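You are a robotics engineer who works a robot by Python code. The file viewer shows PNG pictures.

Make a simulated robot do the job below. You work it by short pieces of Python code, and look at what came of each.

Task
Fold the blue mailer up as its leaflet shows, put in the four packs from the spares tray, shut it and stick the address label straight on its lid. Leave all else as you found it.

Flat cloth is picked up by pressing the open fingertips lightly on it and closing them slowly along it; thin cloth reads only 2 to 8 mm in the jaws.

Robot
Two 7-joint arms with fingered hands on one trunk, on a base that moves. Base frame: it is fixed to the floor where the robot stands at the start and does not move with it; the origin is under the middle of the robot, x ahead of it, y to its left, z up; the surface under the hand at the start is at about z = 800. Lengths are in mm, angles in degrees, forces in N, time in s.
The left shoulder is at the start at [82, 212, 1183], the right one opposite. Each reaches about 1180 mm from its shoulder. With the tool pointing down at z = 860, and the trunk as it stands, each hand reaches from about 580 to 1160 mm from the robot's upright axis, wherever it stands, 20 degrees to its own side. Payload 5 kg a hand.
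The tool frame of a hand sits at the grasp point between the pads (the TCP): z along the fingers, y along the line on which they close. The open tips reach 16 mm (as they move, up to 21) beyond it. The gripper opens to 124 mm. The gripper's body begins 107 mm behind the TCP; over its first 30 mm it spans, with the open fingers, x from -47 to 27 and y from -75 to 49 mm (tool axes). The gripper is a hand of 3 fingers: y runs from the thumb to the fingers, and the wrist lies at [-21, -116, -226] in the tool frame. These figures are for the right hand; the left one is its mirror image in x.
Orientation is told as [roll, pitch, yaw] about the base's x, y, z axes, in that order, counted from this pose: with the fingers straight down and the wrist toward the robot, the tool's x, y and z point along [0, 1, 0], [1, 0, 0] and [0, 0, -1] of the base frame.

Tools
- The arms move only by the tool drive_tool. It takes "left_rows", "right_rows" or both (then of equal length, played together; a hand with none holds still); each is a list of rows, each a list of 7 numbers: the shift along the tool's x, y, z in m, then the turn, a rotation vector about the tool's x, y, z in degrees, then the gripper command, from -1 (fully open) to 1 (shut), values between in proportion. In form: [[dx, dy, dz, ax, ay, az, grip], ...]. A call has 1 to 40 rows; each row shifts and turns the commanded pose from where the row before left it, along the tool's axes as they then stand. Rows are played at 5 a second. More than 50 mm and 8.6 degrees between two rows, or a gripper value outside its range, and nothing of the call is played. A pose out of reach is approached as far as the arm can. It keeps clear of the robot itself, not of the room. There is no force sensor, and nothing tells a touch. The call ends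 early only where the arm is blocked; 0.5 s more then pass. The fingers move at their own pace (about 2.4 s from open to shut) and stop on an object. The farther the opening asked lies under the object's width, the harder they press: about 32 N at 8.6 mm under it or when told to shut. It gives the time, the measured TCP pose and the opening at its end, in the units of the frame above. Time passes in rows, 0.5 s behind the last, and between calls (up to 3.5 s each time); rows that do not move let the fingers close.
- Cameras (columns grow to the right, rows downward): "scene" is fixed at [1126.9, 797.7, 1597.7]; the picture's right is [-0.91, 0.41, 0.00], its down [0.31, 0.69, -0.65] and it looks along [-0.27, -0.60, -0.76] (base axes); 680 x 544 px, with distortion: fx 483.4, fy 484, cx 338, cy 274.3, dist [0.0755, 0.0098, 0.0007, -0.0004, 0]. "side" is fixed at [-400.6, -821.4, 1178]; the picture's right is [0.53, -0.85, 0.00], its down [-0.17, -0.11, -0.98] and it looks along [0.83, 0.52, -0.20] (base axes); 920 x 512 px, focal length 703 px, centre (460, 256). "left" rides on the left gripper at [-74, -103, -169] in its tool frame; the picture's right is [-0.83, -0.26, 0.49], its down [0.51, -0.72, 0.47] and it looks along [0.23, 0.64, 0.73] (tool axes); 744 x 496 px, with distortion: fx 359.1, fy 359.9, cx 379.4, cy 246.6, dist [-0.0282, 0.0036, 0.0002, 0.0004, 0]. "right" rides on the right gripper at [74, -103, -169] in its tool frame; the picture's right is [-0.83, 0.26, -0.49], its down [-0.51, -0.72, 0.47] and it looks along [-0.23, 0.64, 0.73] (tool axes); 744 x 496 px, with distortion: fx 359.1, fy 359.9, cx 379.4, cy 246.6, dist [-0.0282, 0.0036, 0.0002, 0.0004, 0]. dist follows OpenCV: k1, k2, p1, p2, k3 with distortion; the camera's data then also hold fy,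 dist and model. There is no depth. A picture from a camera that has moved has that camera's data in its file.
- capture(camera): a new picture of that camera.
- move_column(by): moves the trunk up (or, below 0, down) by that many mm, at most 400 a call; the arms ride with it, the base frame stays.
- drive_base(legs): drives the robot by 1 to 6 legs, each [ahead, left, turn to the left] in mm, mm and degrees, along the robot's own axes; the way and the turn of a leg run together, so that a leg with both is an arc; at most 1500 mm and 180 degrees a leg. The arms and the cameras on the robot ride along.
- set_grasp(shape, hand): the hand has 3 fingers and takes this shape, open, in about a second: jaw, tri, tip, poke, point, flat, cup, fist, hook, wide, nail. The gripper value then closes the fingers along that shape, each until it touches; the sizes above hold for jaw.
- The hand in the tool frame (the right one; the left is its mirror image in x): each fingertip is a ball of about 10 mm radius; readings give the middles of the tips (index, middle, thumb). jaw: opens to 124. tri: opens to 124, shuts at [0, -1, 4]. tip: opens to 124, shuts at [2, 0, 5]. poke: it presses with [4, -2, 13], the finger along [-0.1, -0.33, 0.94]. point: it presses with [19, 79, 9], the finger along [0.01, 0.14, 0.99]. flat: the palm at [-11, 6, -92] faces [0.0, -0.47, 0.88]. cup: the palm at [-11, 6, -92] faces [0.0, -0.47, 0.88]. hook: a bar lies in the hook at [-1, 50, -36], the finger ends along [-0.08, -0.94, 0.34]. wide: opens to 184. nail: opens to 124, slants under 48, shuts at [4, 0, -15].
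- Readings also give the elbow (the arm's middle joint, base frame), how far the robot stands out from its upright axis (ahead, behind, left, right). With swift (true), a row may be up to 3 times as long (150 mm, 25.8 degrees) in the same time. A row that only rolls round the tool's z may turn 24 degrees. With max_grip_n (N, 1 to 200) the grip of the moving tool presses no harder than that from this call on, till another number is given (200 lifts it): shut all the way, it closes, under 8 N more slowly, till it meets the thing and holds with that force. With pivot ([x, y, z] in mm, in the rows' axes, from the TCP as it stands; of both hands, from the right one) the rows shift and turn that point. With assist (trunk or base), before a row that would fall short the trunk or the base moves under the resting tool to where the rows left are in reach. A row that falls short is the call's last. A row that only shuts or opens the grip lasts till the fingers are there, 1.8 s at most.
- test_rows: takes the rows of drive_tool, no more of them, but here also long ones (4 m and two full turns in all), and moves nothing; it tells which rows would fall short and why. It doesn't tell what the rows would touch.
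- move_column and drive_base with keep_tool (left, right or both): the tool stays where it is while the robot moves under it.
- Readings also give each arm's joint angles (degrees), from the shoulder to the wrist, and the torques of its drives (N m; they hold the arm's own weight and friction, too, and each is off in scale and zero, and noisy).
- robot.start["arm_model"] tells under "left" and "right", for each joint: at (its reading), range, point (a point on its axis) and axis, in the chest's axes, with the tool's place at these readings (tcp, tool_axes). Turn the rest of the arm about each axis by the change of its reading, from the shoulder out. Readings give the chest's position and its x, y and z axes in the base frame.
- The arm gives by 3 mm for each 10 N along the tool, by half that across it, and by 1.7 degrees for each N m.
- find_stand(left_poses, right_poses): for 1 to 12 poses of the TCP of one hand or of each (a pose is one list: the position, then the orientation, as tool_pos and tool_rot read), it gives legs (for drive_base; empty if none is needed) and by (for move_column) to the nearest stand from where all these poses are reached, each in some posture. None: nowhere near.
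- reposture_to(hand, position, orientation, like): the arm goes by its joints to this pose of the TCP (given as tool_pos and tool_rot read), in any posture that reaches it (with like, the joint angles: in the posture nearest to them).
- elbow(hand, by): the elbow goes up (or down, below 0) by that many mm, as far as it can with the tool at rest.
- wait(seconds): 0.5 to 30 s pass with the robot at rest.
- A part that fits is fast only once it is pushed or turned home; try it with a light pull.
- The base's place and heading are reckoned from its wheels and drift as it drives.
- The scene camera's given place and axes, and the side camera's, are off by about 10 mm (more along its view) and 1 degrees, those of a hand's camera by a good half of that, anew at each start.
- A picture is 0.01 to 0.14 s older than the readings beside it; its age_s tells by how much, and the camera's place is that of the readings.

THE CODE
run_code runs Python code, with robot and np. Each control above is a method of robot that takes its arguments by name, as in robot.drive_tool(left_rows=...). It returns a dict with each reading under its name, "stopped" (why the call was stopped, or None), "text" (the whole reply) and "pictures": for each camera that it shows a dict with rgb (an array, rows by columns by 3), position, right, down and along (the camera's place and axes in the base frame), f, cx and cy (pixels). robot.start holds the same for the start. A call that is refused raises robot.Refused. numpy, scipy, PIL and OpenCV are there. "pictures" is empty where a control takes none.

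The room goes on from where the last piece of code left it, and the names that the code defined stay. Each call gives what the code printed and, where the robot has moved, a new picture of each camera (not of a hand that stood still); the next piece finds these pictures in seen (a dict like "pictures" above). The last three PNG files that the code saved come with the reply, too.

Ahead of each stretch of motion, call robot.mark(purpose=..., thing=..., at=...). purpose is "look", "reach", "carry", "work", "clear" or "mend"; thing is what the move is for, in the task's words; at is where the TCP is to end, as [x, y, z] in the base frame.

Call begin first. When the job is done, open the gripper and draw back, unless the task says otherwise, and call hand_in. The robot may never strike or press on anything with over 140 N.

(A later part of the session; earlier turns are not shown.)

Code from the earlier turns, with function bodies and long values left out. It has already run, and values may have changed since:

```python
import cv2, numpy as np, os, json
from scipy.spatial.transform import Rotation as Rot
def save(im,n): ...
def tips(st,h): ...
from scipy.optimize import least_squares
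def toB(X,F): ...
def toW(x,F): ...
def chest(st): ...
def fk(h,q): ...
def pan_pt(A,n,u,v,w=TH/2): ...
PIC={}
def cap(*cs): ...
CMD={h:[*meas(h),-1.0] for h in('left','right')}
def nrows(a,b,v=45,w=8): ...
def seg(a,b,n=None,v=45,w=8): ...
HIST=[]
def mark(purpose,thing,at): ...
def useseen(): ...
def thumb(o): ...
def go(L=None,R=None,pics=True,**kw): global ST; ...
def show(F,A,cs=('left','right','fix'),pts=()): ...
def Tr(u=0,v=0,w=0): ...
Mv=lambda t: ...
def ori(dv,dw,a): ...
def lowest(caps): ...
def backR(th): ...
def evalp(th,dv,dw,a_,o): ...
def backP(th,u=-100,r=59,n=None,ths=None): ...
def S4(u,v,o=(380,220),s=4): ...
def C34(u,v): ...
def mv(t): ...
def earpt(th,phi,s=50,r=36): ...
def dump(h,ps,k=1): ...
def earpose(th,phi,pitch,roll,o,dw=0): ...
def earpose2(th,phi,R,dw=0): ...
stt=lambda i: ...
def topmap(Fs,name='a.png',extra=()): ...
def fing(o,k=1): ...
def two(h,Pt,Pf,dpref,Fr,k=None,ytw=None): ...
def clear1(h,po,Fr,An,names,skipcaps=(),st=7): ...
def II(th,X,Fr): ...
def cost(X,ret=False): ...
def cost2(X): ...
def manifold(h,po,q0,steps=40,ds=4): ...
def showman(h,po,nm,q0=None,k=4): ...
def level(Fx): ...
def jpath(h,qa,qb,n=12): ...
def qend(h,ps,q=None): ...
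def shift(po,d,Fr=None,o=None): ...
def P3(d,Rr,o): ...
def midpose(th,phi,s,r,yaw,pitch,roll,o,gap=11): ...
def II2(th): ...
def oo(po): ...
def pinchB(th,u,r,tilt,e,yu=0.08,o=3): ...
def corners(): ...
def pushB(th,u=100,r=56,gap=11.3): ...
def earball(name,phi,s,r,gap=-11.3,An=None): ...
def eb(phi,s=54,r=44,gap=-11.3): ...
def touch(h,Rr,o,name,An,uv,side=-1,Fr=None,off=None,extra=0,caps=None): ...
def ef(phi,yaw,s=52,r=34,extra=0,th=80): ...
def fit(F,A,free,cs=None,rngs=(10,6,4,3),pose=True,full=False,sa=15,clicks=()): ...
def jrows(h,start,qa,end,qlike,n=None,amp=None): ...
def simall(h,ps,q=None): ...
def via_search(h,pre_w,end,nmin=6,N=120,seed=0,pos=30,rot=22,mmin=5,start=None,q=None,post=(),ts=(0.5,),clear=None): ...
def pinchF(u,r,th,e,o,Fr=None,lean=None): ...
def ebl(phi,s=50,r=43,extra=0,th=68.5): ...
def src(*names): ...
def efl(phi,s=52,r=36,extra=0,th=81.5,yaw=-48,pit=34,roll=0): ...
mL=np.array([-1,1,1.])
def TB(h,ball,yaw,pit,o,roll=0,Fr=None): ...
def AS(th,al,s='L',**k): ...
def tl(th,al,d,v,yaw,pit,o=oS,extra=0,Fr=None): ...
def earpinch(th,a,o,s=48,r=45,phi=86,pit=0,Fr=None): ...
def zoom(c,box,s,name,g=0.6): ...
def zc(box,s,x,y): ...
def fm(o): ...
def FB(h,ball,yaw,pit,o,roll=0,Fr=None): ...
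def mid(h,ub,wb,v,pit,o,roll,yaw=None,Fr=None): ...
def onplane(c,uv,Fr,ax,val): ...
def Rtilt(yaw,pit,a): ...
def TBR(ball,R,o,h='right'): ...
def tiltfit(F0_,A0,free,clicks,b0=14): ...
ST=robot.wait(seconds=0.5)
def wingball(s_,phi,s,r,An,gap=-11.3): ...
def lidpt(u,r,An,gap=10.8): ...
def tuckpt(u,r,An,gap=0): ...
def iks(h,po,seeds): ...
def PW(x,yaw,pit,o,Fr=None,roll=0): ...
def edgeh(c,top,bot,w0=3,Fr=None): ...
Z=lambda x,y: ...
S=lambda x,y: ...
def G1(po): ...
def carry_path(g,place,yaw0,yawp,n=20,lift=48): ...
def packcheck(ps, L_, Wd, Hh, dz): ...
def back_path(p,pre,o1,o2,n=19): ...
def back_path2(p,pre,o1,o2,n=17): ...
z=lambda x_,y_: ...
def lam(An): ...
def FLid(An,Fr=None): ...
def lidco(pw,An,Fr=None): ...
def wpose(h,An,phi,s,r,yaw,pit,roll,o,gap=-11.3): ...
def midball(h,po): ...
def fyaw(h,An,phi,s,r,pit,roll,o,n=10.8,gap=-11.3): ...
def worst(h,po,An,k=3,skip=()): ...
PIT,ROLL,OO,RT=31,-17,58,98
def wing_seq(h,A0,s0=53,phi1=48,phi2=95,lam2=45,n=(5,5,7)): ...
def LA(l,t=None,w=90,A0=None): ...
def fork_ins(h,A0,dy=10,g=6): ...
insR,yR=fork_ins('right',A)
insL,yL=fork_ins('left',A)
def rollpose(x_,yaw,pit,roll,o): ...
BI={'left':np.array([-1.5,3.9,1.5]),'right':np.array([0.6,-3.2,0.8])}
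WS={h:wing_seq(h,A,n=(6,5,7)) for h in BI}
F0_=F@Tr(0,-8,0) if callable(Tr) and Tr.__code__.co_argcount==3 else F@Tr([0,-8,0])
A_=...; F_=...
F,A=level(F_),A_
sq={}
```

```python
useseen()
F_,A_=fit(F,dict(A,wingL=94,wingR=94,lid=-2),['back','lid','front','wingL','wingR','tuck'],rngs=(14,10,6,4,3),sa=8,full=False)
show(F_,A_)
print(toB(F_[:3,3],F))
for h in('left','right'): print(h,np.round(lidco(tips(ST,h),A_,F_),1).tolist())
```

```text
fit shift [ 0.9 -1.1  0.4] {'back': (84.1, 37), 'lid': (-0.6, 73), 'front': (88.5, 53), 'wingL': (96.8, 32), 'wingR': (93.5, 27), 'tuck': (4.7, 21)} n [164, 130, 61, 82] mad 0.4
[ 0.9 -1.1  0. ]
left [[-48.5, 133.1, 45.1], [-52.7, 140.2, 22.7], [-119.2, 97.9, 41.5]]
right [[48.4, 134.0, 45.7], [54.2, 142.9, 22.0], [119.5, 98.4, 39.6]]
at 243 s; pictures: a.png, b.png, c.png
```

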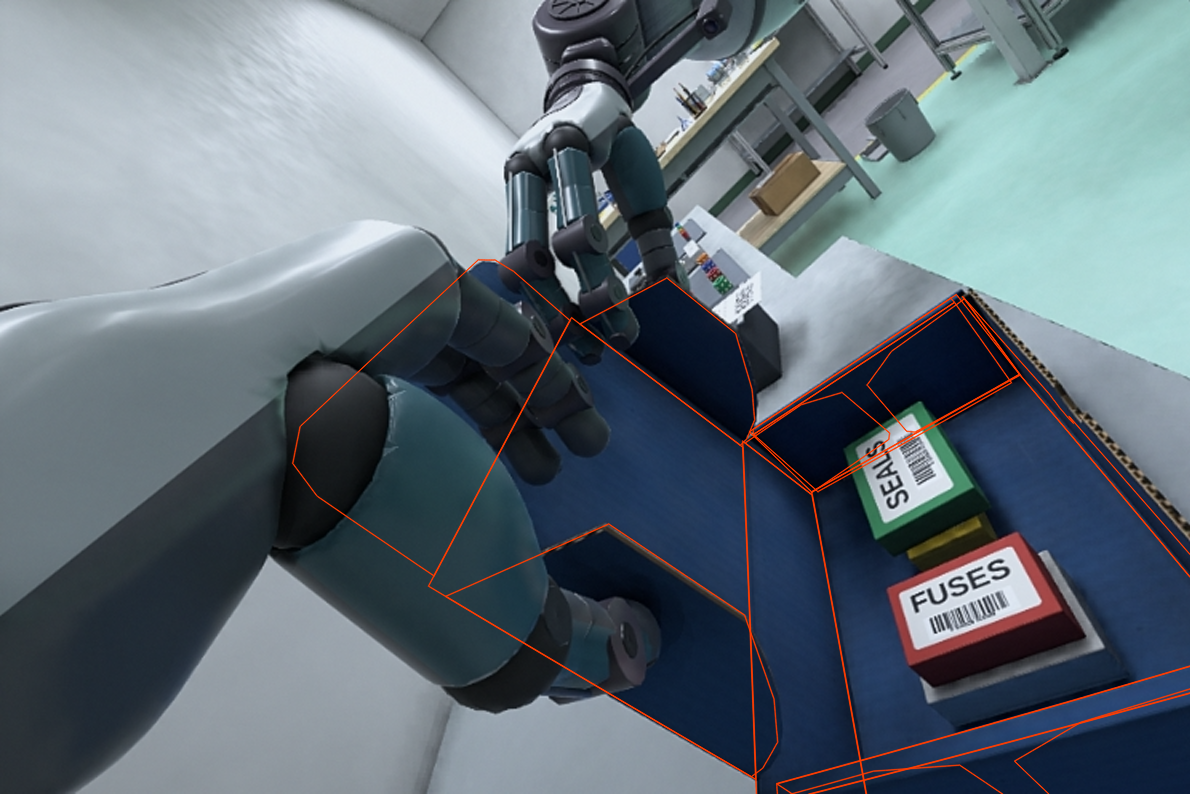

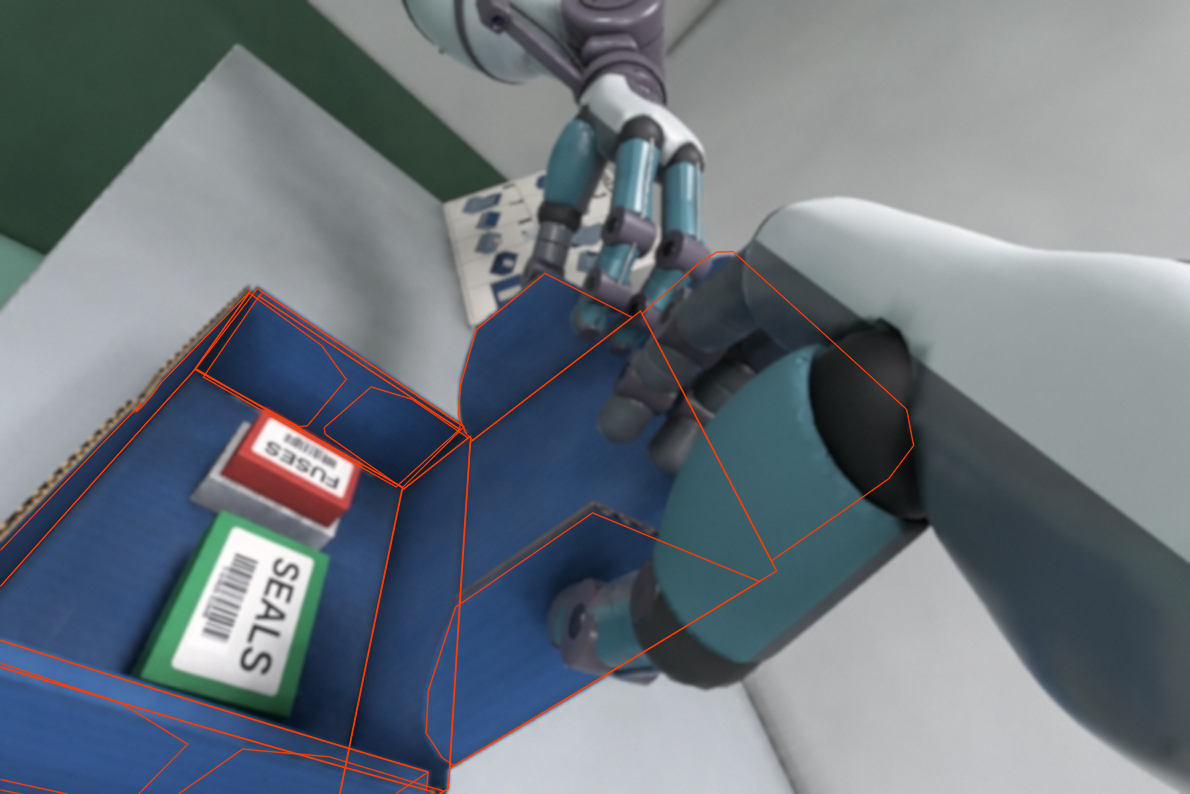

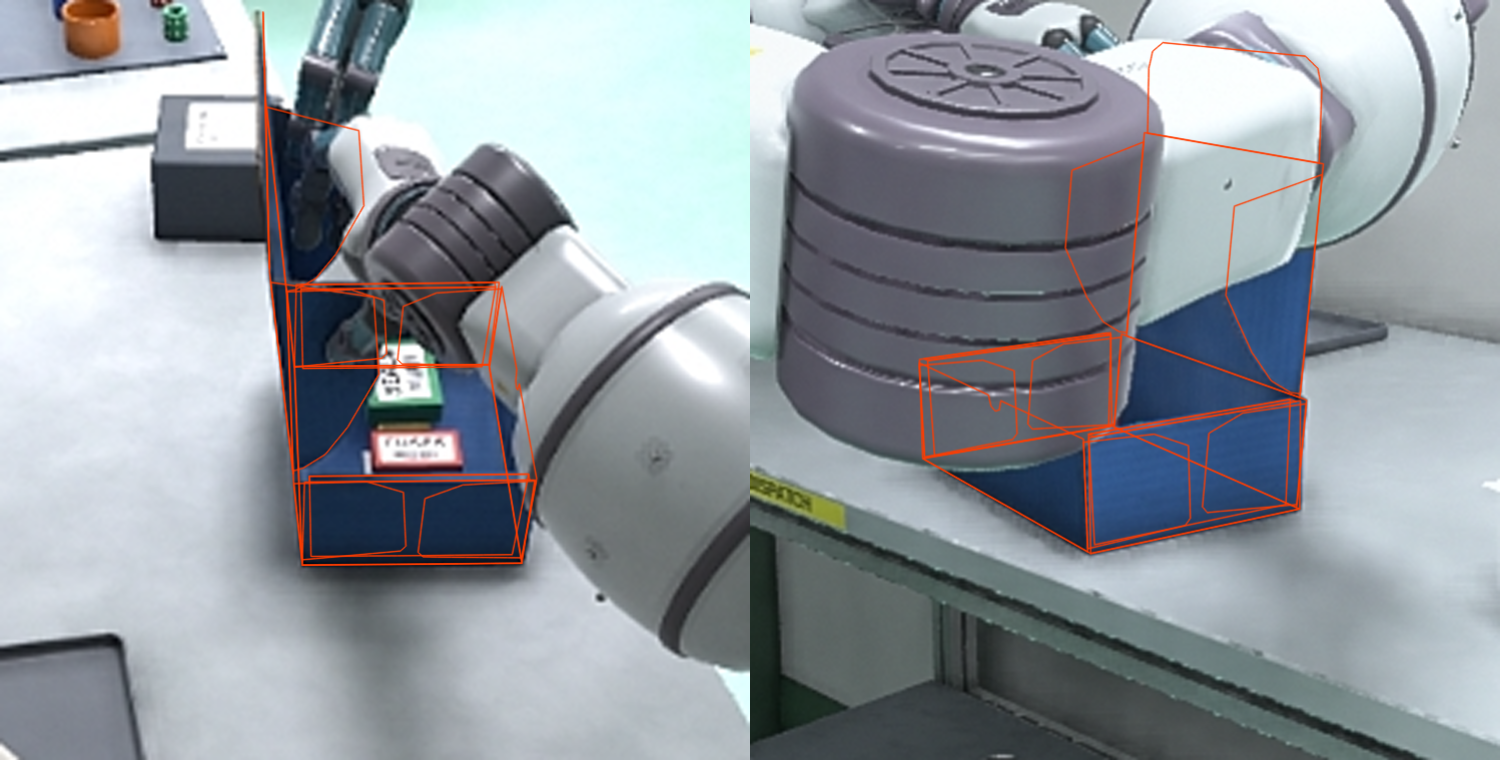

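```python
F,A=F_,dict(A_,back=85,lid=A_['lid']+A_['back']-85,wingR=95,wingL=96)
def drive_seq(h,l1,n,frac=1.0,dyaw=0,dpit=0,start=None,A0=None):
    A0=A if A0 is None else A0;c=start or tuple(CMD[h]);sg=1 if h=='right' else -1;m=(1 if sg>0 else mL);o=62*(1-c[2])
    hin=toW(pan_pt(A0,'lid',0,151.5),F);u_=F[:3,0];b=c[0]+c[1]@(thumb(o)*m);l0=lam(A0);out=[];As=[]
    for t in np.arange(1,n+1)/n:
        t=0.7*t+0.3*(3*t*t-2*t**3);dl=(l1-l0)*t;Rl=Rot.from_rotvec(u_*np.radians(dl)).as_matrix()
        An=LA(l0+dl,None,95,A0);up=FLid(An)[:3,2]
        Rr=Rot.from_rotvec(up*np.radians(sg*dyaw*t)).as_matrix()@Rot.from_rotvec(u_*np.radians(dl*frac)).as_matrix()@c[1]@Rot.from_euler('x',-dpit*t,degrees=True).as_matrix()
        out.append((hin+Rl@(b-hin)-Rr@(thumb(o)*m),Rr,c[2]));As.append(An)
    return out,As
for frac,dy in[(1,0),(0.8,6),(0.7,12),(0.6,16)]:
    print('--',frac,dy)
    for h in('left','right'):
        ps,As=drive_seq(h,46,9,frac,dy);q,e,m,dq,Q=simall(h,ps)
        print(h,np.round(q),round(e),round(m),round(dq),[(a,b,c,float(d)) for a,b,c,d in worst(h,ps[-1],As[-1],3)],np.round(lidco(midball(h,ps[-1]),As[-1])))
print(toB(np.array(ST['left_elbow']),F))
```

```text
-- 1 0
left [ 59.  65. -49. 129.  53.  -1. -53.] 0 15 10 [('mid', 5, 'lid', 6.8), ('mid', 5, 'tuck', 8.9), ('mid', 4, 'tuck', 9.8)] [-54. 144.  17.]
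right [  58.   56.  -41.  120.  128.  -22. -130.] 0 24 11 [('mid', 5, 'lid', 11.8), ('mid', 5, 'tuck', 14.1), ('mid', 4, 'tuck', 15.0)] [ 55. 143.  22.]
-- 0.8 6
left [ 72.  67. -57. 128.  89. -10. -76.] 0 16 5 [('mid', 5, 'lid', 5.9), ('mid', 4, 'tuck', 6.3), ('mid', 4, 'lid', 7.3)] [-52. 140.  17.]
right [  73.   59.  -53.  118.  124.  -27. -113.] 0 26 7 [('mid', 5, 'lid', 11.0), ('mid', 4, 'tuck', 11.4), ('mid', 4, 'lid', 12.1)] [ 52. 139.  22.]
-- 0.7 12
left [ 74.  65. -55. 126.  96. -21. -77.] 0 18 5 [('palm', 10, 'tuck', 4.8), ('mid', 3, 'tuck', 5.7), ('mid', 4, 'tuck', 7.5)] [-49. 137.  20.]
right [  80.   59.  -59.  116.  121.  -33. -105.] 0 28 5 [('palm', 10, 'tuck', 7.8), ('mid', 3, 'tuck', 10.3), ('mid', 4, 'tuck', 12.6)] [ 50. 136.  25.]
-- 0.6 16
left [ 78.  64. -56. 124.  97. -29. -74.] 0 20 4 [('palm', 10, 'tuck', -4.9), ('mid', 3, 'tuck', -2.8), ('mid', 4, 'tuck', 4.9)] [-47. 134.  22.]
right [ 86.  58. -62. 115. 119. -39. -98.] 0 29 5 [('palm', 10, 'tuck', -2.8), ('mid', 3, 'tuck', 1.5), ('mid', 4, 'tuck', 9.9)] [ 48. 133.  27.]
[-611.6 -292.5  256.7]
at 243 s; pictures: none, as the robot has not moved
```

```python
DS={h:drive_seq(h,46,10,0.8,8) for h in('left','right')}
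print([round(lam(a)) for a in DS['left'][1]])
mark('work','tilt the mailer lid so its wings enter the box',DS['right'][0][4][0])
go(DS['left'][0][:5],DS['right'][0][:5])
An=DS['left'][1][4]
for h in('left','right'): print(h,np.round(lidco(tips(ST,h),An),1).tolist())
```

```text
[-2, 2, 8, 14, 20, 26, 32, 37, 42, 46]
t 245.2
left B [-85.    6.7 175.3] err [ 0.9 -3.  -2.2] rot [0.3 0.3 0. ] open 58.7 q [82.1, 63.4, -55.4, 121.1, 99.1, -25.9, -58.7] elbow [-649. -345.  243.]
   tips [[-48.1, -2.2, 185.4], [-50.9, 17.9, 198.1], [-118.8, 13.8, 154.8]] tool [[-7.7, 38.2, 5.0], [16.2, 38.9, 5.7], [0.1, -40.1, 2.7]] tq [26.94, 8.42, 14.18, 0.46, 1.2, 1.96, -0.75]
right B [ 86.9   7.1 175.2] err [0.1 1.3 0.3] rot [ 0.3 -0.3 -0.2] open 56.5 q [90.0, 56.5, -61.6, 111.2, 121.9, -35.5, -83.1] elbow [ 570. -423.  246.]
   tips [[48.6, -3.2, 183.5], [52.5, 17.7, 198.4], [119.6, 16.4, 153.1]] tool [[9.5, 38.9, 6.2], [-16.4, 39.2, 5.1], [-0.5, -40.2, 5.5]] tq [31.11, 8.11, 16.76, 5.6, 1.14, 1.0, 0.48]
left [[-48.1, 135.1, 44.5], [-50.9, 140.3, 21.3], [-118.8, 100.9, 39.7]]
right [[48.6, 133.7, 46.0], [52.5, 140.7, 21.3], [119.6, 98.5, 37.8]]
at 245 s; pictures: scene, right, left, side
```

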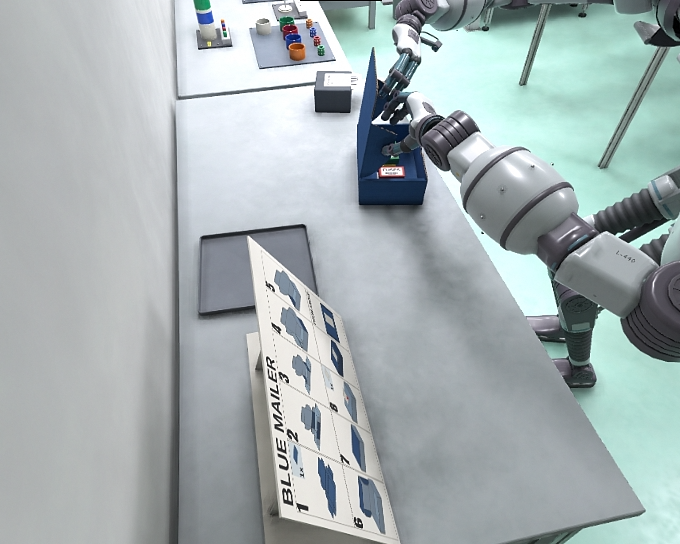

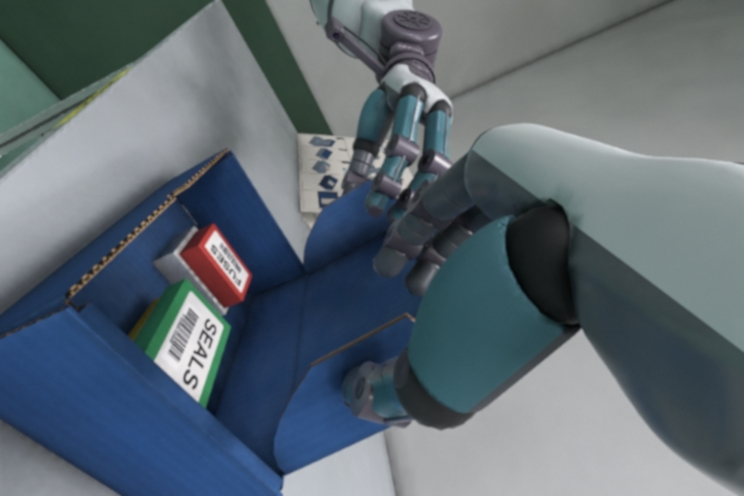

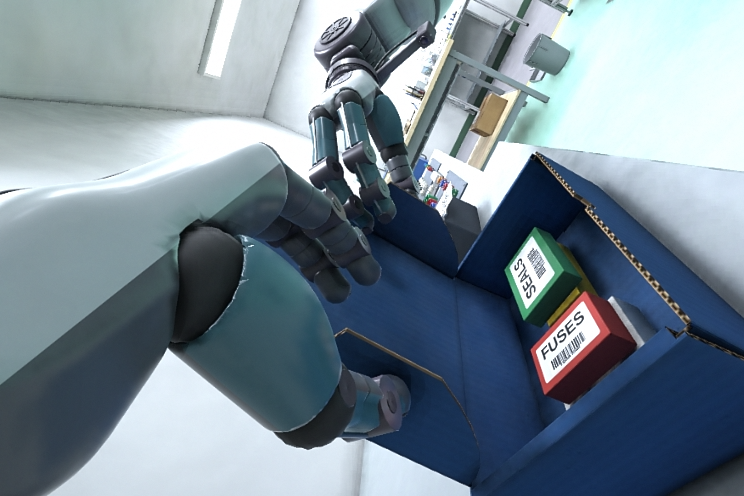

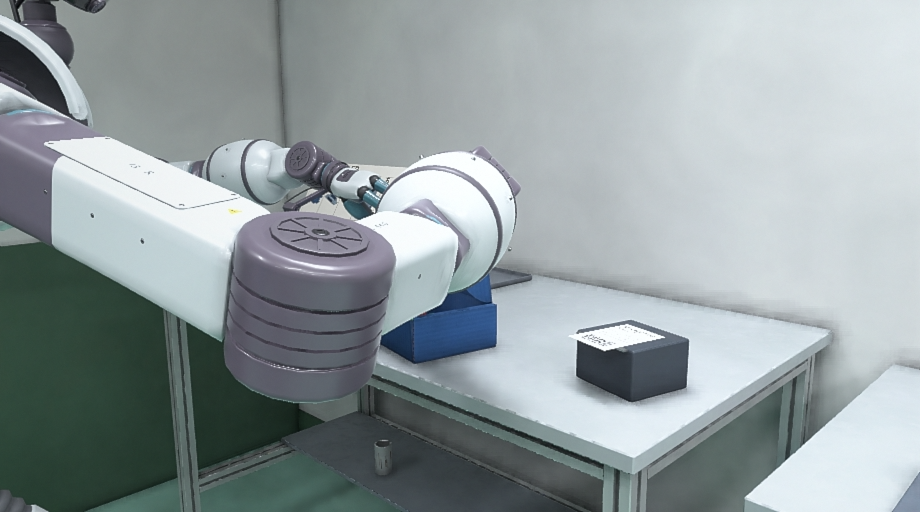

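```python
useseen()
F_,A_=fit(F@Tr([0,-5,0]),dict(A,back=88,lid=10),['back','lid','front','wingL','wingR','tuck'],rngs=(16,10,6,4,3),sa=8,full=True)
show(F_,A_)
print(toB(F_[:3,3],F),lam(A_))
for h in('left','right'): print(h,np.round(lidco(tips(ST,h),A_,F_),1).tolist())
```

```text
Traceback (most recent call last):
  File "code241", line 2, in <module>
    F_,A_=fit(F@Tr([0,-5,0]),dict(A,back=88,lid=10),['back','lid','front','wingL','wingR','tuck'],rngs=(16,10,6,4,3),sa=8,full=True)
                ~~^^^^^^^^^^
  File "code30", line 10, in Tr
    M=np.eye(4);M[:3,3]=[u,v,w];return M
                ~^^^^^^
ValueError: setting an array element with a sequence. The requested array would exceed the maximum number of dimension of 1.
at 245 s; pictures: none, as the robot has not moved
```

```python
F_,A_=fit(F@Tr(0,-5,0),dict(A,back=88,lid=10),['back','lid','front','wingL','wingR','tuck'],rngs=(16,10,6,4,3),sa=8,full=True)
show(F_,A_)
print(toB(F_[:3,3],F),lam(A_))
for h in('left','right'): print(h,np.round(lidco(tips(ST,h),A_,F_),1).tolist())
```

```text
fit shift [-0.4 -1.9 -0.6 -0.6 -0.1 -0.5] {'back': (87.3, 78), 'lid': (12.3, 75), 'front': (86.0, 64), 'wingL': (91.4, 14), 'wingR': (92.8, 36), 'tuck': (-2.7, 22)} n [311, 86, 93, 67] mad 0.42
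[-0.4 -6.9 -0.6] 9.650604543208942
left [[-47.3, 124.6, 60.0], [-50.2, 133.9, 38.2], [-118.2, 92.1, 49.6]]
right [[49.4, 122.5, 60.5], [53.2, 133.9, 37.5], [120.2, 89.1, 45.4]]
at 245 s; pictures: a.png, b.png, c.png
```

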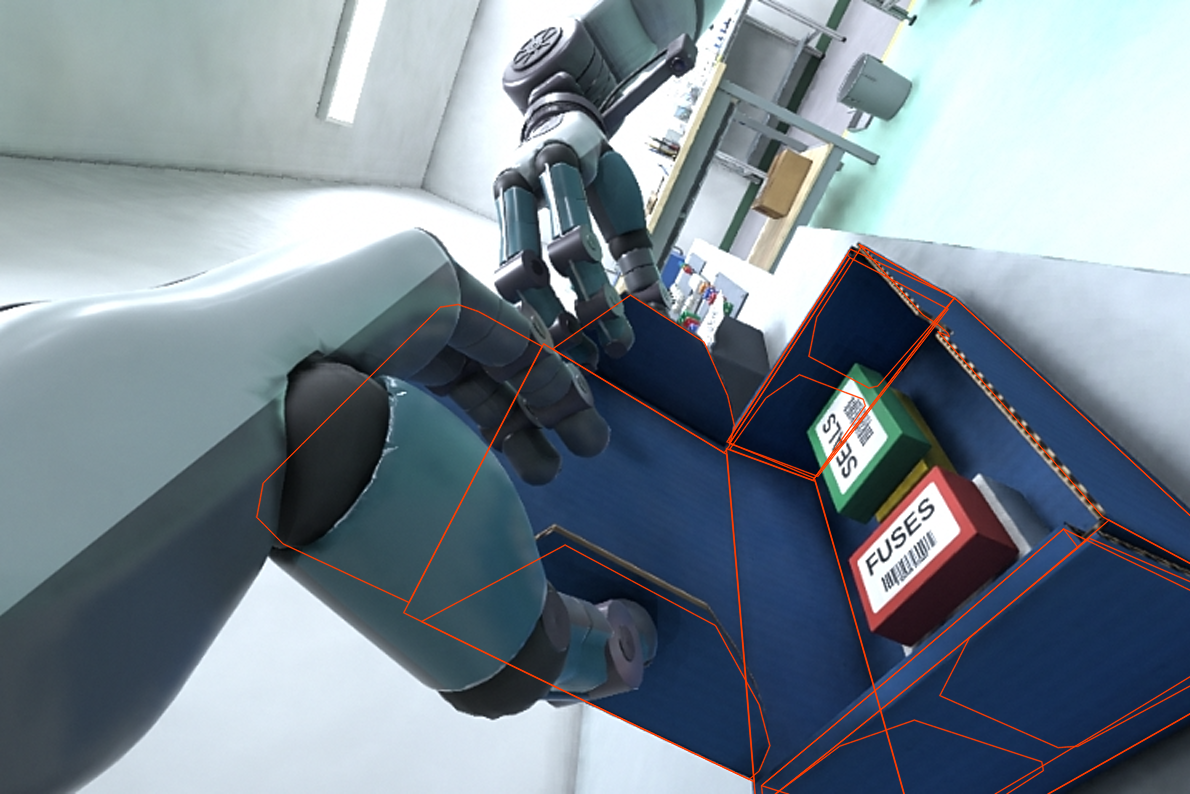

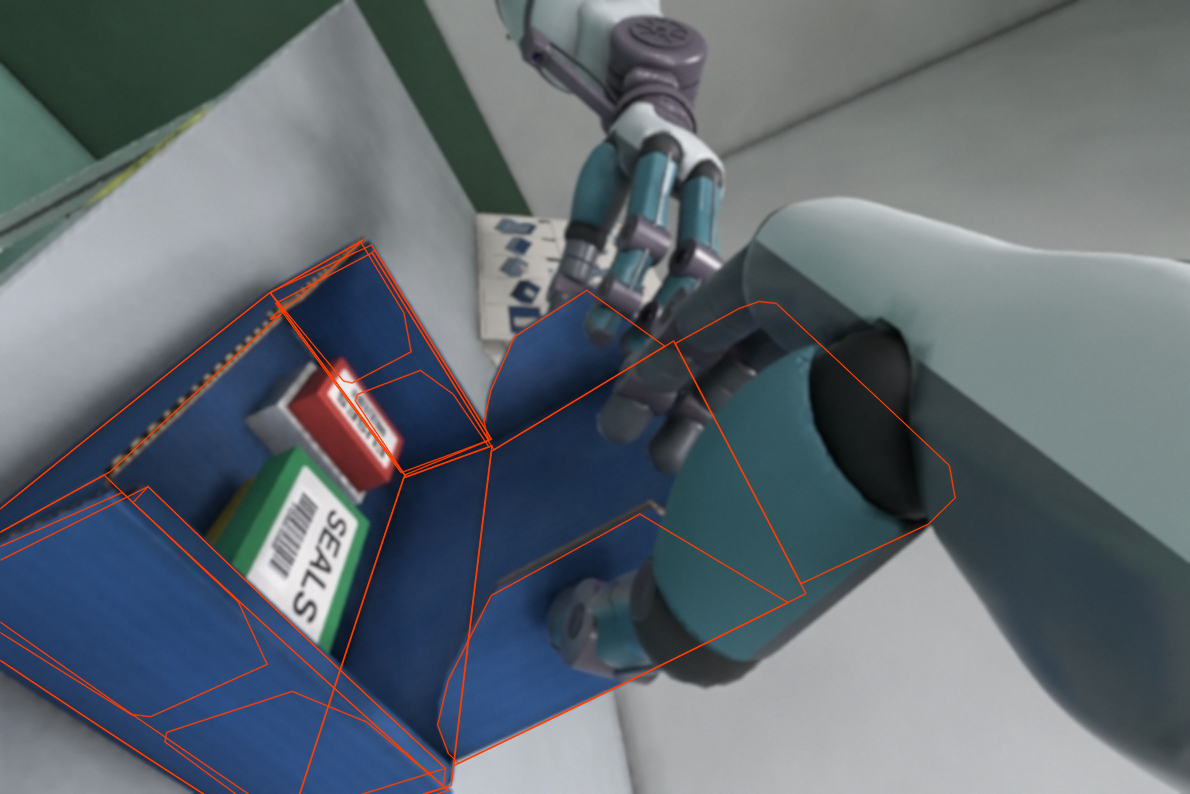

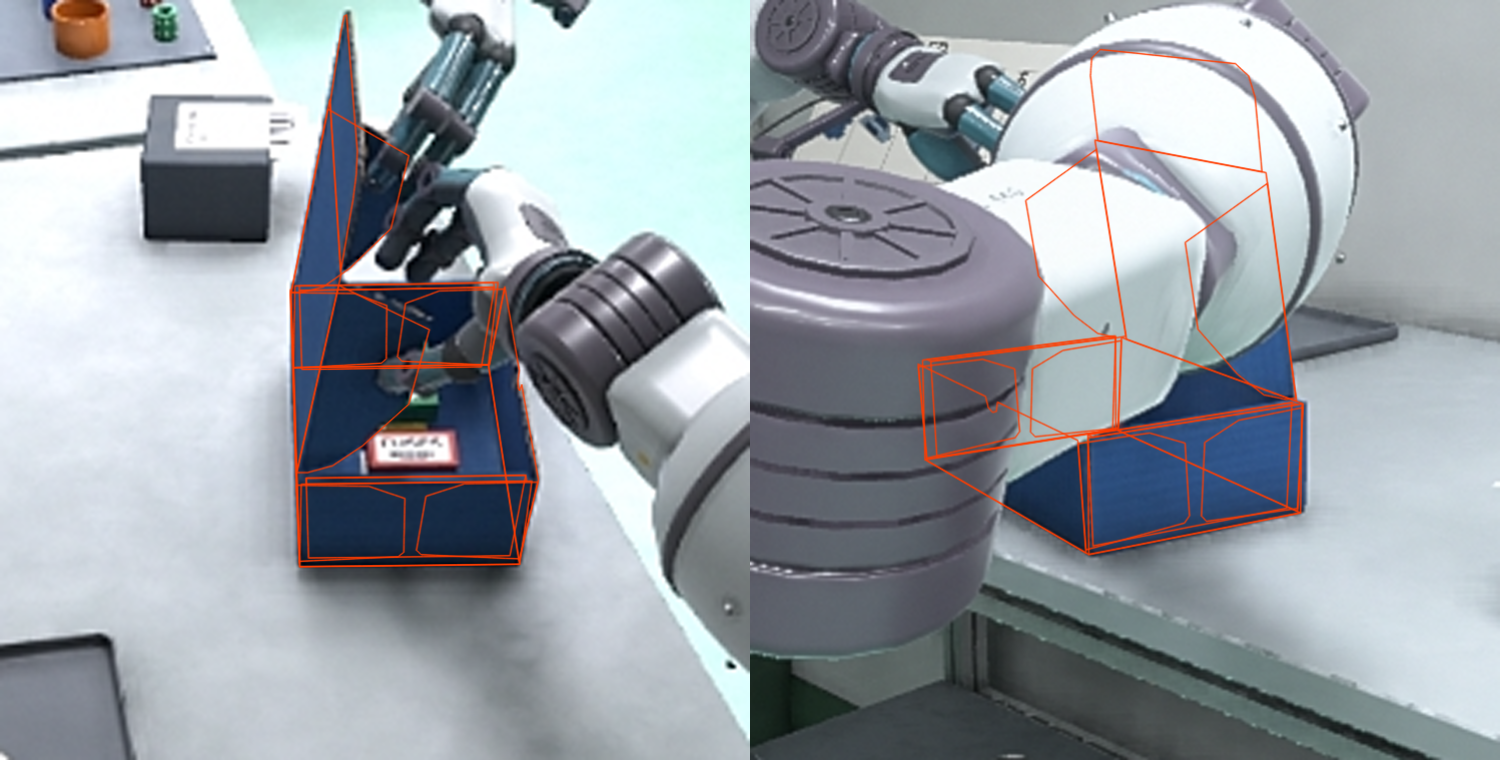

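```python
zoom('left',(330,310,560,496),6,'a',0.45);zoom('right',(200,300,430,496),6,'b',0.55);zoom('scene',(345,110,435,210),10,'c',0.6)
for k in(-4,-3,-2,-1):
    s=HIST[k];print(s['t'],[ (np.round(s[h+'_fingertips'][2],1).tolist(),s[h+'_joint torques']) for h in('left','right')])
```

```text
239.4 [([-0.3, -39.2, 3.9], [41.61, 3.86, 12.99, 1.98, 2.39, 0.56, -0.8]), ([-0.3, -39.9, 2.5], [46.95, 3.54, 12.98, 6.68, 1.67, 0.01, 0.4])]
241.8 [([-0.1, -39.8, 3.8], [30.32, 4.8, 15.58, 0.78, 1.72, 1.77, -0.71]), ([0.6, -41.0, 4.5], [36.69, 4.76, 18.37, 4.93, 1.55, 1.27, 0.5])]
243.5 [([0.0, -40.4, 3.5], [32.19, 4.42, 16.54, 0.05, 1.67, 2.3, -0.76]), ([-0.5, -40.2, 5.5], [37.07, 4.43, 19.13, 5.46, 1.64, 1.41, 0.42])]
245.2 [([0.1, -40.1, 2.7], [26.94, 8.42, 14.18, 0.46, 1.2, 1.96, -0.75]), ([-0.5, -40.2, 5.5], [31.11, 8.11, 16.76, 5.6, 1.14, 1.0, 0.48])]
at 245 s; pictures: a.png, b.png, c.png
```

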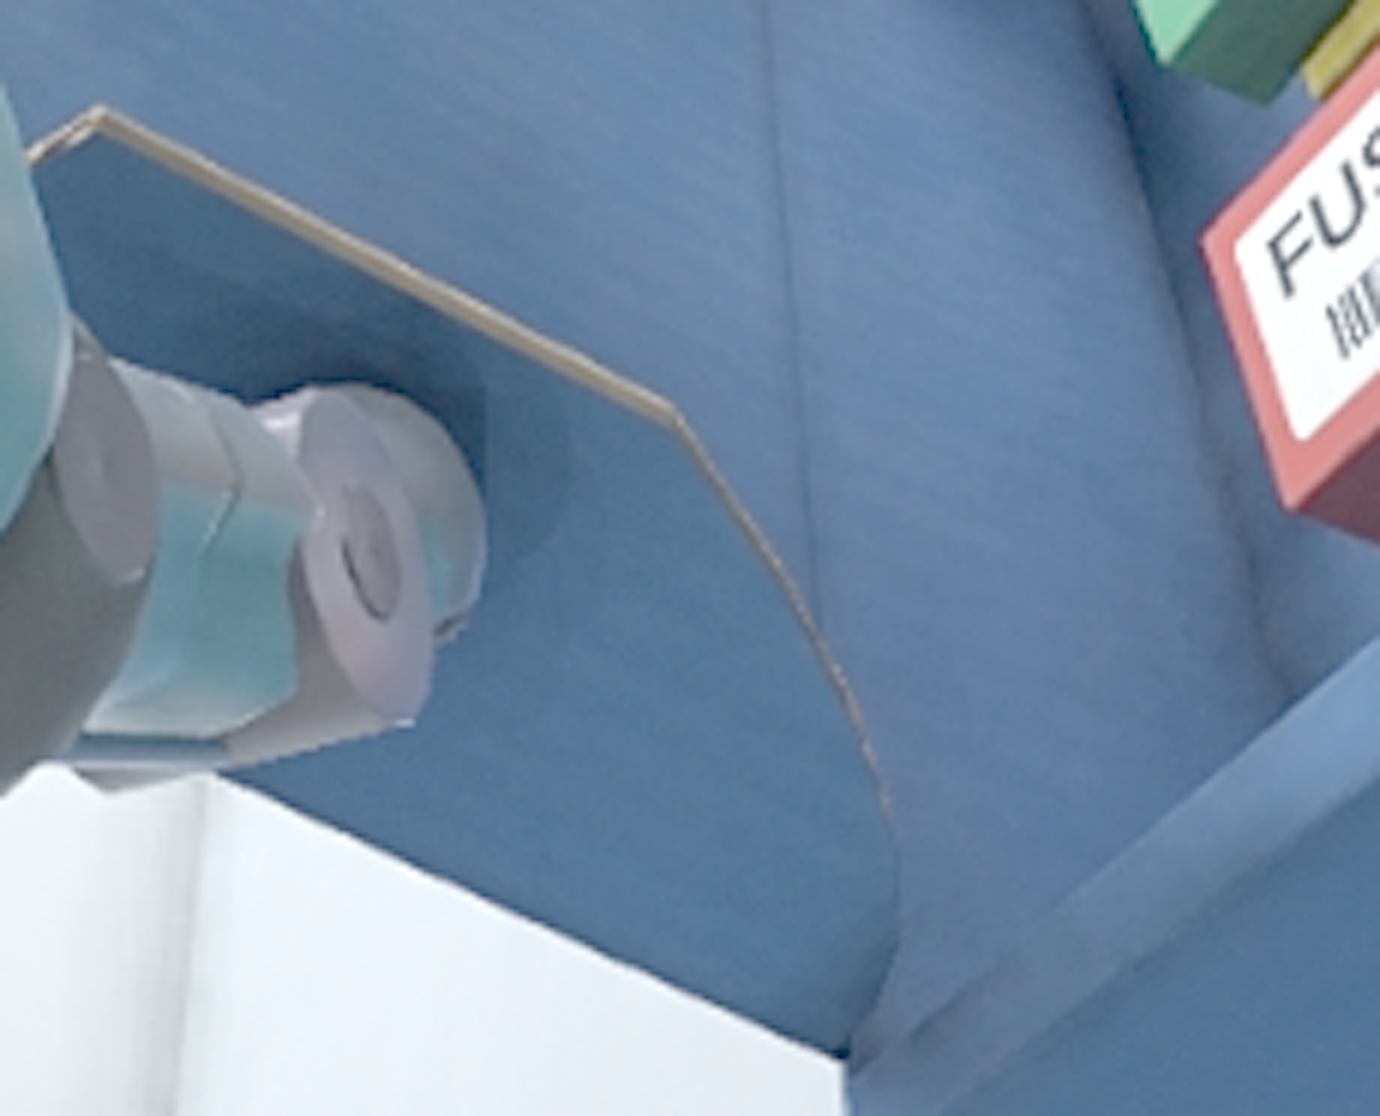

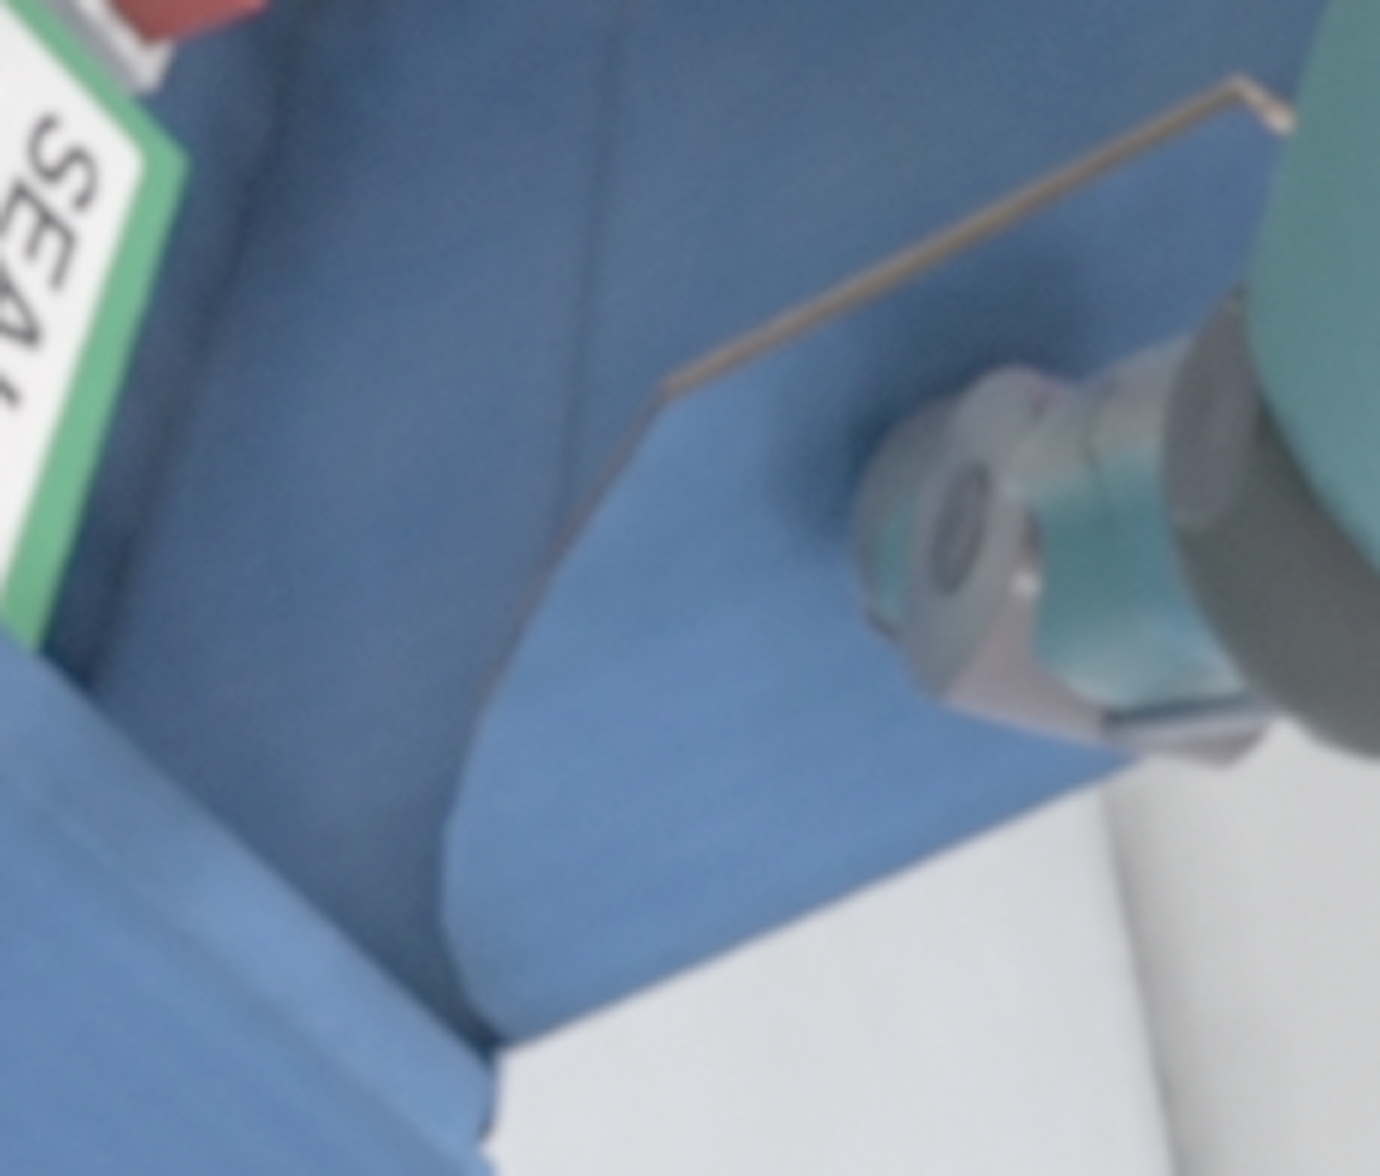

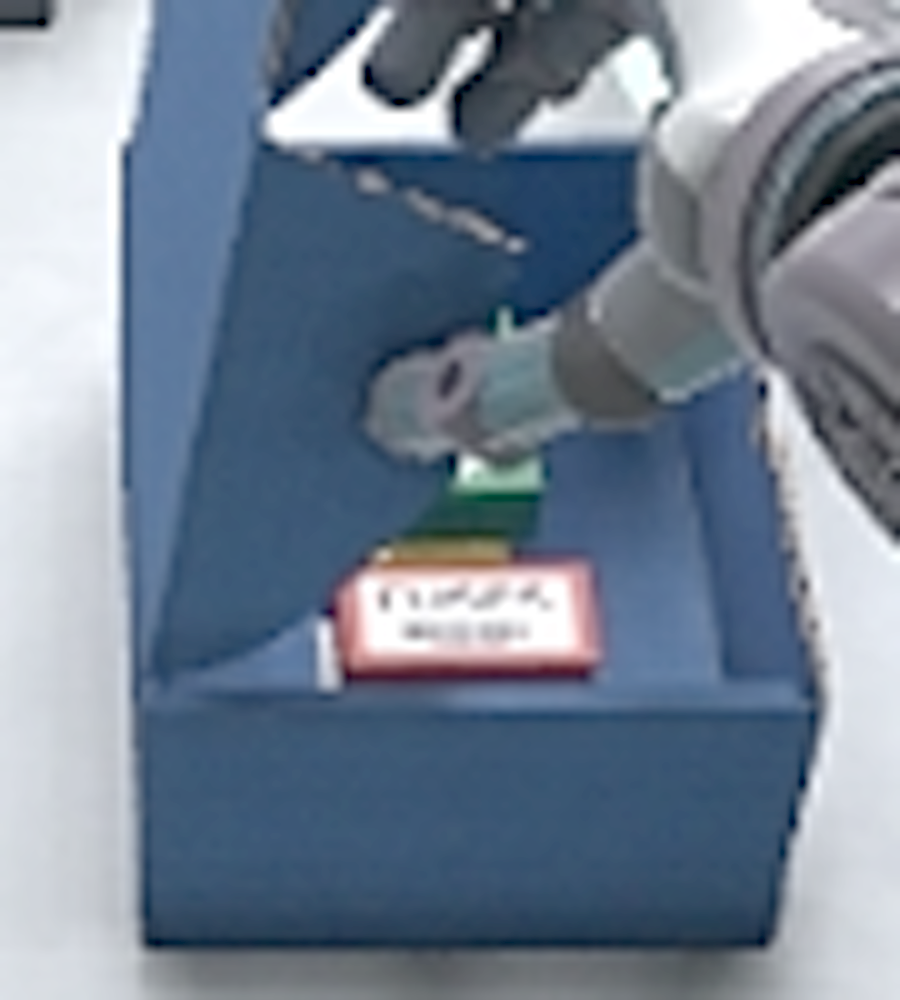

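```python
p0=HIST[-1]['pictures'];print(list(p0))
old={c:PIC[c]['rgb'].copy() for c in('left','right')}
cap()
ims=[]
for c,box in(('left',(330,300,560,496)),('right',(200,300,430,496))):
    x0,y0,x1,y1=box;row=[]
    for im in ([p0[c]['rgb']] if c in p0 else [])+[old[c],PIC[c]['rgb']]:
        row.append(cv2.resize((255*(im[y0:y1,x0:x1]/255.)**0.55).astype(np.uint8),None,fx=2.2,fy=2.2,interpolation=cv2.INTER_CUBIC))
    ims.append(np.hstack(row))
save(np.vstack(ims),'a.png')
```

```text
[]
at 245 s; pictures: a.png
```

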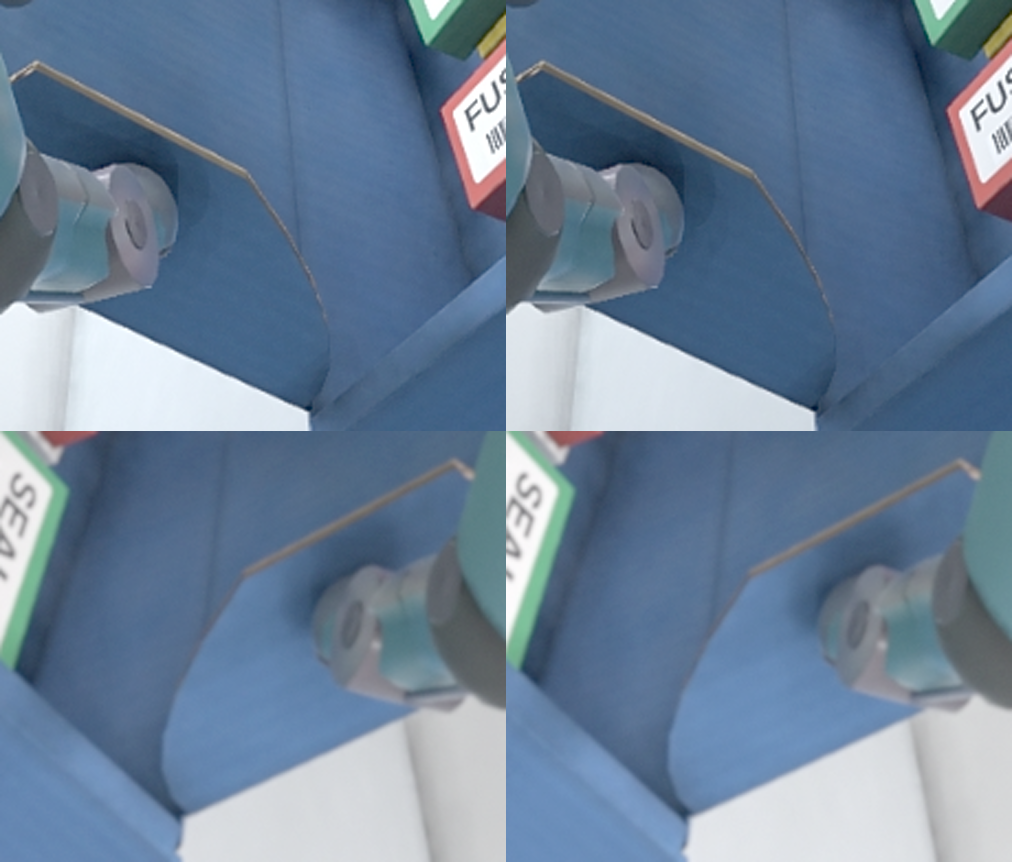

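```python
def feats(h,st):
    q=np.array(st[h+'_joint angles']);cp,cR=chest(st);pp,RR,pts,axs=fk(h,q);pts=cp+pts@cR.T;axs=axs@cR.T;Rw=cR@RR;g=np.array([0,0,-1.])
    return pts,axs,Rw,cp+cR@pp,g
GM={}
for h in('left','right'):
    S=[s for s in HIST if h+'_joint torques' in s];GM[h]={}
    for j in(4,5,6):
        X=[];Y=[]
        for s in S:
            pts,axs,Rw,pt,g=feats(h,s);w=pts[5]
            X.append([axs[j]@np.cross(Rw[:,k],g) for k in range(3)]+[axs[j]@np.cross(axs[5],g),axs[j]@np.cross(np.cross(axs[5],axs[4]),g),1]);Y.append(s[h+'_joint torques'][j])
        X=np.array(X);Y=np.array(Y)
        b=least_squares(lambda b:np.r_[X@b-Y,b*0.01],np.zeros(6),loss='cauchy',f_scale=0.25).x;r=Y-X@b;GM[h][j]=b
        print(h,j+1,len(S),np.round(b,2),'mad',np.median(abs(r)).round(2),'last',np.round(r[-6:],2))
    for s in HIST[-3:]:
        pts,axs,Rw,pt,g=feats(h,s);tb=tips(s,h)[2]
        print('   lever per N (u,v,w):',[np.round(F[:3,:3].T@np.cross(axs[j],tb-pts[j])/1000,3).tolist() for j in(4,5,6)])
```

```text
left 5 71 [ 0.1 -1.5 -1.8  0.1 -0.1  0.2] mad 0.13 last [-0.1 -0.1 -0.   0.5  0.6  0.4]
left 6 71 [ 0.3 -1.1 -1.6  0.   0.3  0.4] mad 0.12 last [ 0.1  0.1 -0.1  0.1  0.5 -0. ]
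left 7 71 [ 0.1 -0.1  0.1  0.1 -0.1 -0.9] mad 0.07 last [ 0.1 -0.   0.   0.1  0.1  0. ]
   lever per N (u,v,w): [[0.12, -0.153, 0.078], [0.082, 0.173, 0.141], [0.026, -0.077, 0.004]]
   lever per N (u,v,w): [[0.109, -0.162, 0.066], [0.098, 0.158, 0.153], [0.026, -0.076, 0.004]]
   lever per N (u,v,w): [[0.083, -0.137, 0.013], [0.072, 0.131, 0.183], [0.021, -0.072, -0.023]]
right 5 71 [-0.2 -1.  -1.1 -0.3  0.2  0.3] mad 0.09 last [-0.   0.  -0.1  0.3  0.5  0.1]
right 6 71 [-0.2 -1.1 -2.   0.   0.1 -0. ] mad 0.12 last [-0.1 -0.1  0.   0.2  0.2 -0.3]
right 7 71 [-0.3 -0.1  0.1 -0.   0.1  0.1] mad 0.04 last [ 0.  -0.   0.   0.1  0.   0.1]
   lever per N (u,v,w): [[-0.142, -0.116, 0.117], [-0.039, 0.208, 0.101], [-0.026, -0.077, 0.006]]
   lever per N (u,v,w): [[-0.134, -0.126, 0.103], [-0.048, 0.2, 0.112], [-0.025, -0.077, 0.003]]
   lever per N (u,v,w): [[-0.113, -0.117, 0.063], [-0.006, 0.187, 0.135], [-0.02, -0.074, -0.025]]
at 245 s; pictures: none, as the robot has not moved
```

```python
cl=[('left','wingL',-175.5,276,np.array([346.3,328.0])),('left','wingL',-175.5,219,np.array([441.6,378.0])),('right','wingR',175.5,276,np.array([405.9,313.8])),('right','wingR',175.5,219,np.array([310.9,364.3]))]
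F2_,A2_=fit(level(F_),dict(A_,wingL=97,wingR=96),['back','lid','front','wingL','wingR','tuck'],rngs=(5,4,3),sa=5,full=False,clicks=cl)
print(toB(F2_[:3,3],F),lam(A2_))
for h in('left','right'): print(h,np.round(lidco(tips(ST,h),A2_,F2_),1).tolist())
F,A=F2_,A2_
ERR={h:(tips(ST,h)[2]-(CMD[h][0]+CMD[h][1]@(thumb(OO)*(1 if h=='right' else mL)))) for h in('left','right')};print({h:ERR[h]@F[:3,:3] for h in ERR})
def AL(l,back=None):
    An=dict(A);An['back']=A['back'] if back is None else back;An['lid']=l+90-An['back'];return An
sq={}
for h,s_ in(('left','L'),('right','R')):
    c=tuple(CMD[h]);sg=1 if h=='right' else -1;m=1 if sg>0 else mL;sq[h]=[];cs=[]
    for l,bk,phi,s,r,gap,dy,dr in[(8,86.5,76,47,93,-12,3,-1),(4.5,85.5,60,41,102,-13,8,-3),(3.5,85,60,29.5,113,-13,10,-5),(3.5,85,77,27.5,114,-12.3,10,-5),(3.5,85,89,25.7,114,-11.8,10,-5),(3.5,85,95,24.7,114,-11.6,10,-5)]:
        An=AL(l,bk);b=toW(wingball(s_,phi,s,r,An,gap),F)-ERR[h]
        Rr=Rot.from_rotvec(FLid(An)[:3,2]*np.radians(sg*dy)).as_matrix()@Rot.from_rotvec(F[:3,0]*np.radians(dr)).as_matrix()@c[1]
        po=(b-Rr@(thumb(OO)*m),Rr,c[2]);sq[h].append(po)
        An=dict(An,wingL=phi,wingR=phi);cs.append([(a,b_,c_,float(d)) for a,b_,c_,d in worst(h,(po[0]+ERR[h],po[1],po[2]),An,2)])
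    print(h,[nrows(a,b,49,8.5) for a,b in zip([c]+sq[h],sq[h])],np.round(simall(h,sq[h])[0]));[print('  ',c_) for c_ in cs]
```

```text
fit shift [0.2 1.1 0.1] {'back': (87.7, 79), 'lid': (11.0, 75), 'front': (85.0, 50), 'wingL': (97.9, 13), 'wingR': (98.0, 32), 'tuck': (-1.8, 22)} n [317, 93, 59, 60] mad 0.35
[-0.2 -5.7  0. ] 8.713809983062376
left [[-47.9, 122.6, 60.8], [-50.9, 132.1, 39.0], [-118.8, 90.0, 50.2]]
right [[48.7, 120.8, 61.3], [52.5, 132.3, 38.4], [119.6, 87.7, 46.0]]
{'left': array([ 0.1, -3.3, -0.5]), 'right': array([-0.3,  2.7,  0.3])}
left [1, 1, 1, 1, 1, 1] [ 87.  57. -51. 109. 118. -43. -73.]
   [('thb', 7, 'wingL', 14.8), ('mid', 5, 'lid', 24.7)]
   [('thb', 7, 'wingL', 12.4), ('mid', 5, 'lid', 18.0)]
   [('mid', 5, 'tuck', 9.8), ('mid', 5, 'lid', 9.8)]
   [('mid', 5, 'tuck', 14.7), ('mid', 5, 'lid', 14.9)]
   [('mid', 5, 'tuck', 16.2), ('mid', 5, 'lid', 16.3)]
   [('thb', 8, 'lid', 15.7), ('mid', 5, 'tuck', 16.4)]
right [1, 1, 1, 1, 1, 1] [ 95.  50. -59. 100. 130. -53. -87.]
   [('thb', 7, 'wingR', 15.1), ('mid', 5, 'lid', 26.7)]
   [('thb', 7, 'wingR', 13.0), ('mid', 5, 'lid', 20.1)]
   [('mid', 5, 'tuck', 11.8), ('mid', 5, 'lid', 11.8)]
   [('mid', 5, 'tuck', 16.7), ('mid', 5, 'lid', 16.9)]
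   [('thb', 8, 'lid', 16.7), ('mid', 5, 'tuck', 18.2)]
   [('thb', 8, 'lid', 15.7), ('mid', 5, 'tuck', 18.3)]
at 245 s; pictures: none, as the robot has not moved
```

```python
sq={}
for h,s_ in(('left','L'),('right','R')):
    c=tuple(CMD[h]);sg=1 if h=='right' else -1;m=1 if sg>0 else mL;sq[h]=[]
    for l,bk,phi,s,r,gap,dy,dr in[(7.5,86.5,77,48,92,-13,3,-1),(4,85.5,60,41,102,-14,8,-3),(3,85,60,29.5,113,-14,10,-5),(3,85,77,27.5,114,-13.6,10,-5),(3,85,89,25.7,114,-13.2,10,-5),(3,85,95,24.7,114,-13,10,-5)]:
        An=AL(l,bk);b=toW(wingball(s_,phi,s,r,An,gap),F)-ERR[h]
        Rr=Rot.from_rotvec(FLid(An)[:3,2]*np.radians(sg*dy)).as_matrix()@Rot.from_rotvec(F[:3,0]*np.radians(dr)).as_matrix()@c[1]
        sq[h].append((b-Rr@(thumb(OO)*m),Rr,c[2]))
mark('mend','slipping thumbs on the wings of the mailer lid',sq['right'][-1][0])
go(sq['left'],sq['right'])
for h in('left','right'): print(h,np.round(lidco(tips(ST,h),An),1).tolist())
```

```text
t 246.9
left B [-90.2  42.7 205.9] err [ 0.3 -3.5 -2.8] rot [ 0.3  0.2 -0.3] open 60.3 q [84.6, 57.2, -49.3, 109.7, 117.6, -44.3, -73.4] elbow [-614. -306.  232.]
   tips [[-55.1, 28.4, 216.4], [-54.1, 49.7, 227.3], [-124.0, 54.5, 183.4]] tool [[-7.7, 38.2, 5.0], [16.2, 38.9, 5.7], [0.0, -42.1, 3.8]] tq [30.83, 4.82, 14.59, 0.58, 1.83, 1.92, -0.7]
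right B [ 92.3  39.4 206.7] err [ 1.4  0.3 -1.1] rot [ 0.2 -0.4 -0.2] open 58.2 q [94.4, 50.0, -59.0, 99.3, 129.8, -53.5, -87.1] elbow [ 541. -362.  249.]
   tips [[56.3, 23.1, 215.6], [56.0, 45.6, 228.5], [125.3, 51.1, 184.6]] tool [[9.5, 38.9, 6.2], [-16.4, 39.2, 5.1], [0.6, -41.2, 3.7]] tq [34.67, 6.26, 17.6, 6.03, 1.69, 1.01, 0.38]
left [[-55.1, 145.9, 49.3], [-54.1, 155.7, 27.5], [-124.0, 111.6, 25.0]]
right [[56.3, 145.4, 54.6], [56.0, 157.1, 31.5], [125.3, 113.0, 28.4]]
at 247 s; pictures: scene, right, left, side
```

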